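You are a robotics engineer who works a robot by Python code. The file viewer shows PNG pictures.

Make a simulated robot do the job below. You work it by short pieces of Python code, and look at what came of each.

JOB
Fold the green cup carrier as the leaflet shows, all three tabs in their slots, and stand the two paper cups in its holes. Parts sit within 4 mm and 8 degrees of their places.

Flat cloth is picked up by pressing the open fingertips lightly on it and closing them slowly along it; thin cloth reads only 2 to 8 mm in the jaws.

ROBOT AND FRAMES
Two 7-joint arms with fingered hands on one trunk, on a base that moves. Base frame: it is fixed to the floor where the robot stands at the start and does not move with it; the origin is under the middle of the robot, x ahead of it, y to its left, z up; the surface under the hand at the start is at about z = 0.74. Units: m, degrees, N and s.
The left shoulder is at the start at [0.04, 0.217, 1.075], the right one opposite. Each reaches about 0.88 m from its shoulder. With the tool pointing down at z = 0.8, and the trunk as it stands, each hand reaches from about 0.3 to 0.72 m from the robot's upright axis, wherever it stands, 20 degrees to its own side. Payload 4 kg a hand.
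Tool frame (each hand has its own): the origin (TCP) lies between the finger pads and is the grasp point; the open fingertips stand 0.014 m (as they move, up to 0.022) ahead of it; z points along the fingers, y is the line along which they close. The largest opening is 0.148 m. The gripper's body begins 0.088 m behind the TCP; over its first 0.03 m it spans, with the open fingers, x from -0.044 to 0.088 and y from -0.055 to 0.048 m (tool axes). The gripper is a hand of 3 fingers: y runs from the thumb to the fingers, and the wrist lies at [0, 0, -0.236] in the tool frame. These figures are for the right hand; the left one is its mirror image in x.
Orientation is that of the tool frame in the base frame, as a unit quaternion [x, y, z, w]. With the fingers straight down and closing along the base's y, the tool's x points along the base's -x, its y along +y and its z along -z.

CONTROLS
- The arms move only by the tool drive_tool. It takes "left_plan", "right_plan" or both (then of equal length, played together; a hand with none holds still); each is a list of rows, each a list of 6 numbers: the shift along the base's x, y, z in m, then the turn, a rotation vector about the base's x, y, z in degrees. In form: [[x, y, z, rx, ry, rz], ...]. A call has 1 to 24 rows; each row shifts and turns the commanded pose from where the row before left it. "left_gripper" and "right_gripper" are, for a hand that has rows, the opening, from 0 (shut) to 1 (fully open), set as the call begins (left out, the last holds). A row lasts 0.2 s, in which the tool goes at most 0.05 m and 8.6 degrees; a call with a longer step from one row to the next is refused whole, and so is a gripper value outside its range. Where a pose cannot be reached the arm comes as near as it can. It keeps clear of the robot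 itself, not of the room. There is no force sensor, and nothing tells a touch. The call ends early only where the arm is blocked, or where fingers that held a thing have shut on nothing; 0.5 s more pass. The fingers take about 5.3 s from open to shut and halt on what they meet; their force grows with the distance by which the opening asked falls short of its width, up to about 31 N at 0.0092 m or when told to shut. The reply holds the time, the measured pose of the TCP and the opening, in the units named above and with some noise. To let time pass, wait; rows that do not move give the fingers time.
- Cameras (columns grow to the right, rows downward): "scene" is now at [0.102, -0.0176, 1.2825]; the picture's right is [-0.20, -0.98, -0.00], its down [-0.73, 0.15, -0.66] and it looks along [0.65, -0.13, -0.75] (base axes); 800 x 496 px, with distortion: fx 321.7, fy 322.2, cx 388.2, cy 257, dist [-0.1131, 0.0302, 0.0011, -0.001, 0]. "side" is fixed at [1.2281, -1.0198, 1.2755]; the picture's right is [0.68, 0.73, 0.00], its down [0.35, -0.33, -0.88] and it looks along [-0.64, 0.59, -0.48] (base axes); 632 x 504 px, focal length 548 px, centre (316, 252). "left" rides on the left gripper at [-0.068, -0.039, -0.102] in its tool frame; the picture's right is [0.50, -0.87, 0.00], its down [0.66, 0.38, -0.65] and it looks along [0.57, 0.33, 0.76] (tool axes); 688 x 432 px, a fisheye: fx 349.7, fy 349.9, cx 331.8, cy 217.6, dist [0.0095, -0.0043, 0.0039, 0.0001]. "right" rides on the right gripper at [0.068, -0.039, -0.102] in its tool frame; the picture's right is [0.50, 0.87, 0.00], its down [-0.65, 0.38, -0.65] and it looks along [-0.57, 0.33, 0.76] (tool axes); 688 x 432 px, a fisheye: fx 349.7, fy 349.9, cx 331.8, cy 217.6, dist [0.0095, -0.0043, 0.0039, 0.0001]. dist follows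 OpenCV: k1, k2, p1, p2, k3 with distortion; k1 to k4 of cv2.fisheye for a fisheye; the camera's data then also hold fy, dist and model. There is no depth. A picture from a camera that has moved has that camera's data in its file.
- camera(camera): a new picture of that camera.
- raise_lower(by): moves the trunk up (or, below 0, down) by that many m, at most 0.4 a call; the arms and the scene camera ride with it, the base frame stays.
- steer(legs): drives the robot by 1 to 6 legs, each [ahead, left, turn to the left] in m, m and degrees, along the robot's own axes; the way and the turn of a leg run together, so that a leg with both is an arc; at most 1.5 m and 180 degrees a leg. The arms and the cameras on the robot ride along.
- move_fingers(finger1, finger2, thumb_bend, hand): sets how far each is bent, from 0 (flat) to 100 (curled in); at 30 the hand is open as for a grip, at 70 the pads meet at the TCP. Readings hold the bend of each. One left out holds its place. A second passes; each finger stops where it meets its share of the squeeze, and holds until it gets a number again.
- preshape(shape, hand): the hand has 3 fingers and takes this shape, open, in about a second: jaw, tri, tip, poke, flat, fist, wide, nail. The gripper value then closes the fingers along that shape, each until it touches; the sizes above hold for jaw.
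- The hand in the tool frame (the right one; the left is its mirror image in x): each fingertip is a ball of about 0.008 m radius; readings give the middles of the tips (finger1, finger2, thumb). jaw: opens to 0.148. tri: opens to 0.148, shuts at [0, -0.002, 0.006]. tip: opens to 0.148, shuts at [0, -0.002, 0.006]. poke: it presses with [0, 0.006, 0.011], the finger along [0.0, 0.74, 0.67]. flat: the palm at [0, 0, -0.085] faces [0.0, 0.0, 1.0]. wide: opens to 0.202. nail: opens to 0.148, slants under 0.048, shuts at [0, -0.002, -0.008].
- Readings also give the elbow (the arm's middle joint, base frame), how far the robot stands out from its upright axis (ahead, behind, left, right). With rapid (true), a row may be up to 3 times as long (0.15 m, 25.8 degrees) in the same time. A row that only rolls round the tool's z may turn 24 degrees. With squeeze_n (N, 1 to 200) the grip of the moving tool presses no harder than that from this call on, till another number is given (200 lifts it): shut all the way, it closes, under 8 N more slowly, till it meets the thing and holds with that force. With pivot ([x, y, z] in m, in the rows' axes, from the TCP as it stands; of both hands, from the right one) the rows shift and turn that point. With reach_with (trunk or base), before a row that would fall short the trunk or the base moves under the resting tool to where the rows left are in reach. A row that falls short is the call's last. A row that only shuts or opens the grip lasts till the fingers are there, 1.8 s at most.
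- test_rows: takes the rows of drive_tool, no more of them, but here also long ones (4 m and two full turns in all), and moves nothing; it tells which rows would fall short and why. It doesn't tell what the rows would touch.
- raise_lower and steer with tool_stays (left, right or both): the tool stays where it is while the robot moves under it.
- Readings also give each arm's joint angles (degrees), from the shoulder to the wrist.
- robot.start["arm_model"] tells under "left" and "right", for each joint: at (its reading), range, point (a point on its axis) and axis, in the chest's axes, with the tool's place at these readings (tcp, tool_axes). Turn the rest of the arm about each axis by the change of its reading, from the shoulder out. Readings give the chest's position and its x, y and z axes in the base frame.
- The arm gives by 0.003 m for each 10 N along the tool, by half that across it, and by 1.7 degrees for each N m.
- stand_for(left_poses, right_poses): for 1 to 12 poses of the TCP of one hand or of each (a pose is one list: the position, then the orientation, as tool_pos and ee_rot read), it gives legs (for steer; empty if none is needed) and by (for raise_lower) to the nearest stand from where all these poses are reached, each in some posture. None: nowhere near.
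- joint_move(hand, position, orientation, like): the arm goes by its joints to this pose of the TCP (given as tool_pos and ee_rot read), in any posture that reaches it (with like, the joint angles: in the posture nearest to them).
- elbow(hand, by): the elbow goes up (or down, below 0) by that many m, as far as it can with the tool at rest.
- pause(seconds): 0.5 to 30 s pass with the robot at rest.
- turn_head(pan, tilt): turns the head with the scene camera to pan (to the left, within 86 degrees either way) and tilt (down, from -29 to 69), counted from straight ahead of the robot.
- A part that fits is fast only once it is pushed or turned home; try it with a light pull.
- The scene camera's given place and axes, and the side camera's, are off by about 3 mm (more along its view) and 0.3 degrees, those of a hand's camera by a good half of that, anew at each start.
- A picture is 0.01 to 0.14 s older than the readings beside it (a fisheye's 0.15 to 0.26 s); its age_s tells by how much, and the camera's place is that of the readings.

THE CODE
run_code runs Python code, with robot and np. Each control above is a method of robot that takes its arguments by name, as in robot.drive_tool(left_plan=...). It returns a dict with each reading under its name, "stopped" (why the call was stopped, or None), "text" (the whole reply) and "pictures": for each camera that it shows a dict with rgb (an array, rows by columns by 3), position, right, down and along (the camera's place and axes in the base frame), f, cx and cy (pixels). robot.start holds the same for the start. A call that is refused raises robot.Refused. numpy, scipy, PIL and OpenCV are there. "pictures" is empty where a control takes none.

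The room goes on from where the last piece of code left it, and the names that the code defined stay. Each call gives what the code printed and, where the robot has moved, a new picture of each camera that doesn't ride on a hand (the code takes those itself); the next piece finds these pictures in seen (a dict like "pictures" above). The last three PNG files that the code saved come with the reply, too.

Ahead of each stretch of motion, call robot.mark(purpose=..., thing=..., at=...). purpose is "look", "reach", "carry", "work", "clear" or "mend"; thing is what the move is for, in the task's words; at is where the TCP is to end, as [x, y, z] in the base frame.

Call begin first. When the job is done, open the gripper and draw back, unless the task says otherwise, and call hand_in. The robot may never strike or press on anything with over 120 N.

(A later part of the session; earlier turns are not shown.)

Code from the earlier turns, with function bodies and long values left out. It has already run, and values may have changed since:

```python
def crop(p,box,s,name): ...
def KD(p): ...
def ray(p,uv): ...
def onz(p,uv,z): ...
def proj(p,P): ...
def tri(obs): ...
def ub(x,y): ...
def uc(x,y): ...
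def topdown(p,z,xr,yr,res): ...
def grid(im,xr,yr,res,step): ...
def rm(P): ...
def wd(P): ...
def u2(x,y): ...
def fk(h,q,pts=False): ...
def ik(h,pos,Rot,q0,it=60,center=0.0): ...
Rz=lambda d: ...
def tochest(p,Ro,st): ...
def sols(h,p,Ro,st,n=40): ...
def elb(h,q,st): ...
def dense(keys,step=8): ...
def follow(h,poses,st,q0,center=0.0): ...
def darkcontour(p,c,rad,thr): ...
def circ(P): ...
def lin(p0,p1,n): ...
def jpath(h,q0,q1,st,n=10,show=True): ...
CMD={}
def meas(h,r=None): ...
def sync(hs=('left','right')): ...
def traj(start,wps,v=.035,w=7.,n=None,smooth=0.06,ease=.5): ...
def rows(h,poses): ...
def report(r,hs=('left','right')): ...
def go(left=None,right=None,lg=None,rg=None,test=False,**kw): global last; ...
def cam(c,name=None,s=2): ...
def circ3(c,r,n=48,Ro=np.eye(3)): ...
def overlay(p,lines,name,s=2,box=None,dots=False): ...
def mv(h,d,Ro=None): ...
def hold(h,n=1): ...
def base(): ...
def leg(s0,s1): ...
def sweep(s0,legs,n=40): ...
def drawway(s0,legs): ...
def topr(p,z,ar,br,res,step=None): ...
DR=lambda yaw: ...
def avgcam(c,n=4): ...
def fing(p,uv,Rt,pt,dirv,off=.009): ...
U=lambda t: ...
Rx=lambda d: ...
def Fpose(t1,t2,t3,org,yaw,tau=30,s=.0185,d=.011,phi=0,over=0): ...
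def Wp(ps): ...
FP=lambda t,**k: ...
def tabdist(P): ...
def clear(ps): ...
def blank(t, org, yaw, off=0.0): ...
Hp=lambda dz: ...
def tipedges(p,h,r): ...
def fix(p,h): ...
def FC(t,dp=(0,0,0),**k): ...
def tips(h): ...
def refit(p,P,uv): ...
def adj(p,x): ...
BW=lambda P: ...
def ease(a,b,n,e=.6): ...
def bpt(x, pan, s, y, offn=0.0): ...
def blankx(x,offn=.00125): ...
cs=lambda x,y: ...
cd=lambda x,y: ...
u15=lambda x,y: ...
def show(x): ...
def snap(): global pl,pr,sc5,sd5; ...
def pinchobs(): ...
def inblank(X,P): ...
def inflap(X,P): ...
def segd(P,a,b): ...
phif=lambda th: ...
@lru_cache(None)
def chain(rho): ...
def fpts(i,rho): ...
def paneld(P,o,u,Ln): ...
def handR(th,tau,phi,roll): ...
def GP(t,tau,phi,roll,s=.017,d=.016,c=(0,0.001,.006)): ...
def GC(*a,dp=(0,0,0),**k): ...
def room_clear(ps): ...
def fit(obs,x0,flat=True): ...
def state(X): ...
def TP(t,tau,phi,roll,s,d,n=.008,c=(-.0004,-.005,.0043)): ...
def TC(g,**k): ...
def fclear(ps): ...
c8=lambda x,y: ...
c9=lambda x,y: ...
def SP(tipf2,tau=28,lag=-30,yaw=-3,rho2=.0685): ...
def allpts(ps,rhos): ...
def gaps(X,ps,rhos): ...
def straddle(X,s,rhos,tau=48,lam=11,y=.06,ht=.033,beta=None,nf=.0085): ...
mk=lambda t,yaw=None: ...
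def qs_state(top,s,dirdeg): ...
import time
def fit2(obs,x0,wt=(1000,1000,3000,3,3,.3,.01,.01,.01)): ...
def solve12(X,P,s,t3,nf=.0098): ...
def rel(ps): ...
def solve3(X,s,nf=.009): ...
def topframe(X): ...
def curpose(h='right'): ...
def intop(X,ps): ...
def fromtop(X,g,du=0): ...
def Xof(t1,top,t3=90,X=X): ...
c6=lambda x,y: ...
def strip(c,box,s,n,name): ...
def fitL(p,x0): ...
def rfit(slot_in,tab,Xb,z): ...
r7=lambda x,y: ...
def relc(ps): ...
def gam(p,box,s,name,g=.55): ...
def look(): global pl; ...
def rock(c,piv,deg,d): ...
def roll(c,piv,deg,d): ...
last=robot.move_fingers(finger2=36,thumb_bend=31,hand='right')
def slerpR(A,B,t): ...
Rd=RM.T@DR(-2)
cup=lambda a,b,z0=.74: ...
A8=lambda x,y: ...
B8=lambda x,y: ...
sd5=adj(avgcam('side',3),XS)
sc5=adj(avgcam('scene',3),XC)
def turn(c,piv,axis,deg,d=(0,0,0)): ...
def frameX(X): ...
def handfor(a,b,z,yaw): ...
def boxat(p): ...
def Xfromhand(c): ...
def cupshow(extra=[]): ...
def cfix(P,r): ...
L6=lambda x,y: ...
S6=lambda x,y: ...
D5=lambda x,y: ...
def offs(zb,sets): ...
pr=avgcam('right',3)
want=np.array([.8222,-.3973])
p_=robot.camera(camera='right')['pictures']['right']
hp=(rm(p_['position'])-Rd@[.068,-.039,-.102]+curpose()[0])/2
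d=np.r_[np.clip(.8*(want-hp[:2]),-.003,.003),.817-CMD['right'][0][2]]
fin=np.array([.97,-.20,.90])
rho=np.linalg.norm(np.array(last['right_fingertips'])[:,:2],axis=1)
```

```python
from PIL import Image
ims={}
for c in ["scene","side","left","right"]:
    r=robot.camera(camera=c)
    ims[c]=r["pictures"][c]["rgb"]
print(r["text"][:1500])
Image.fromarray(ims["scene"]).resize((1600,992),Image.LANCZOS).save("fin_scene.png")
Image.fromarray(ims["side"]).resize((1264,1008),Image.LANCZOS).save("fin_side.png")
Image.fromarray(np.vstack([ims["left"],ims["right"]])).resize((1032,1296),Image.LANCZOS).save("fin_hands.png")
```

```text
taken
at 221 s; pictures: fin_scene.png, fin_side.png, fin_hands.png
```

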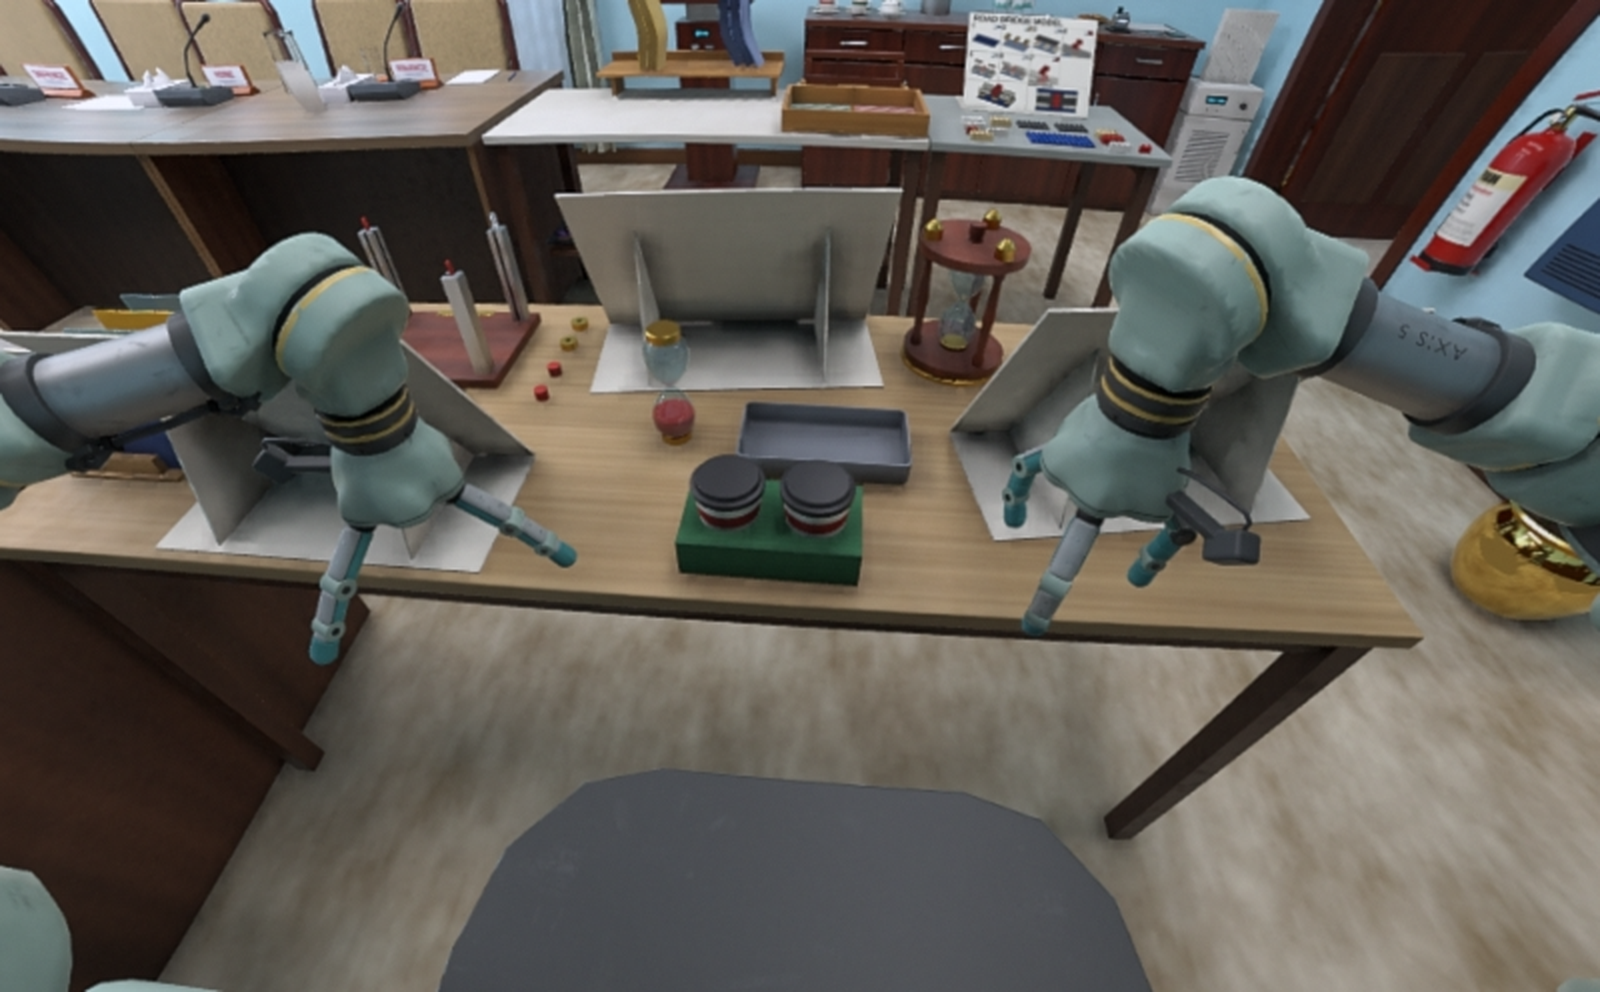

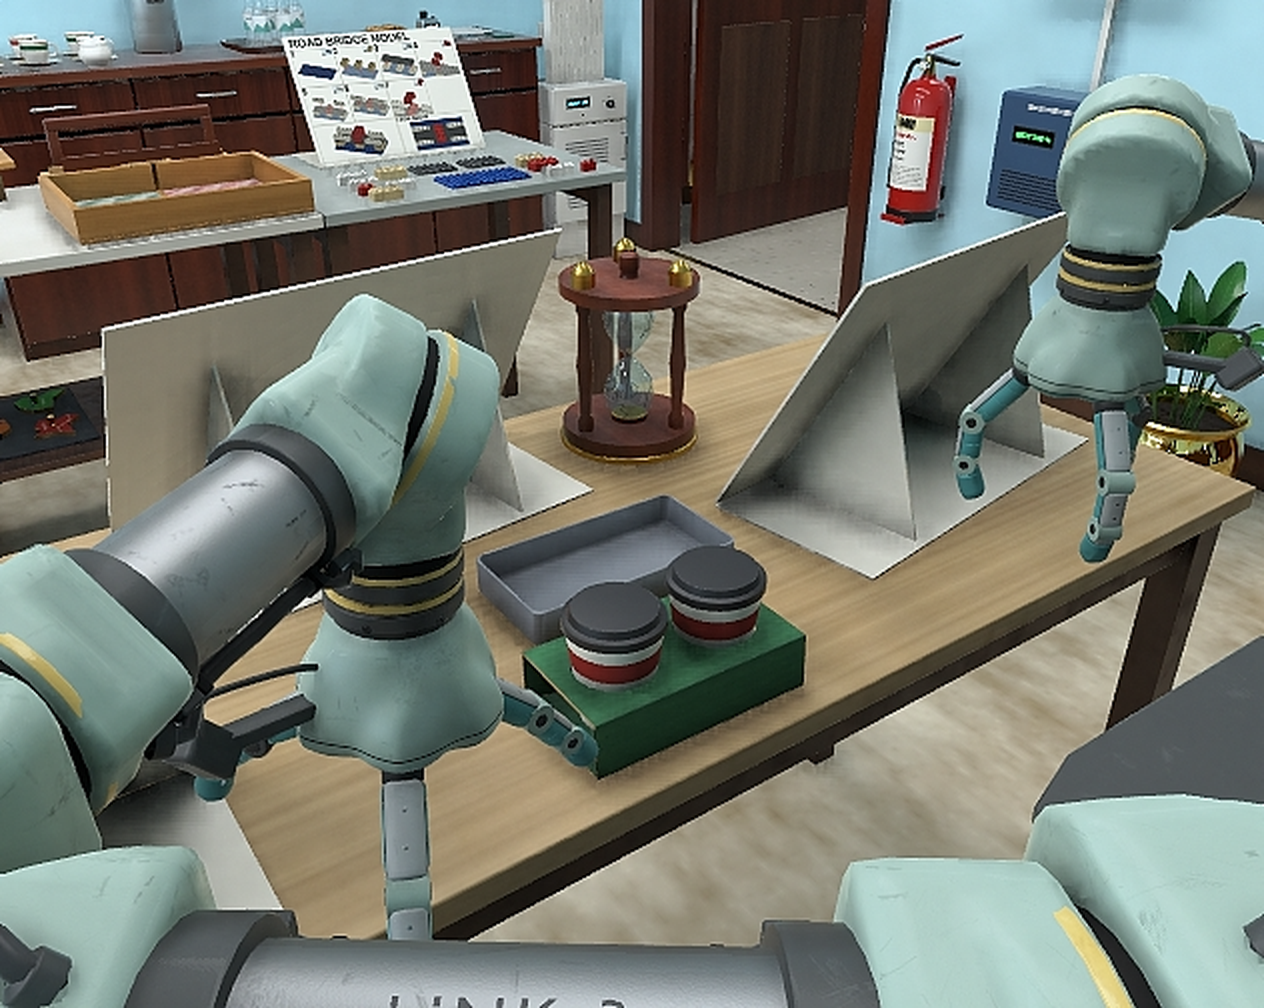

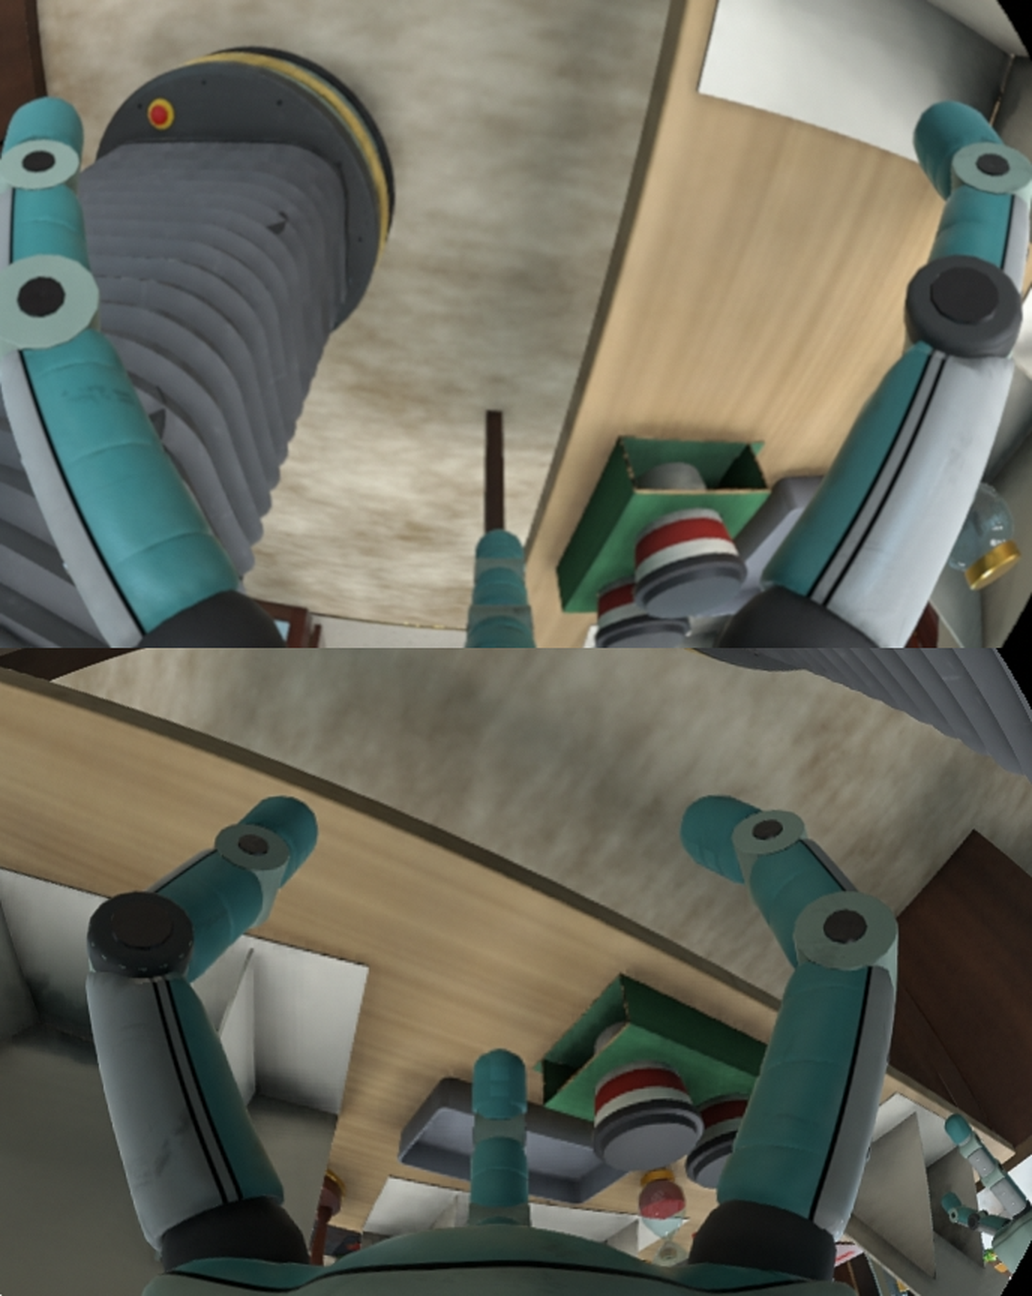

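Request:
hand_in()

```text
Handed in.
```

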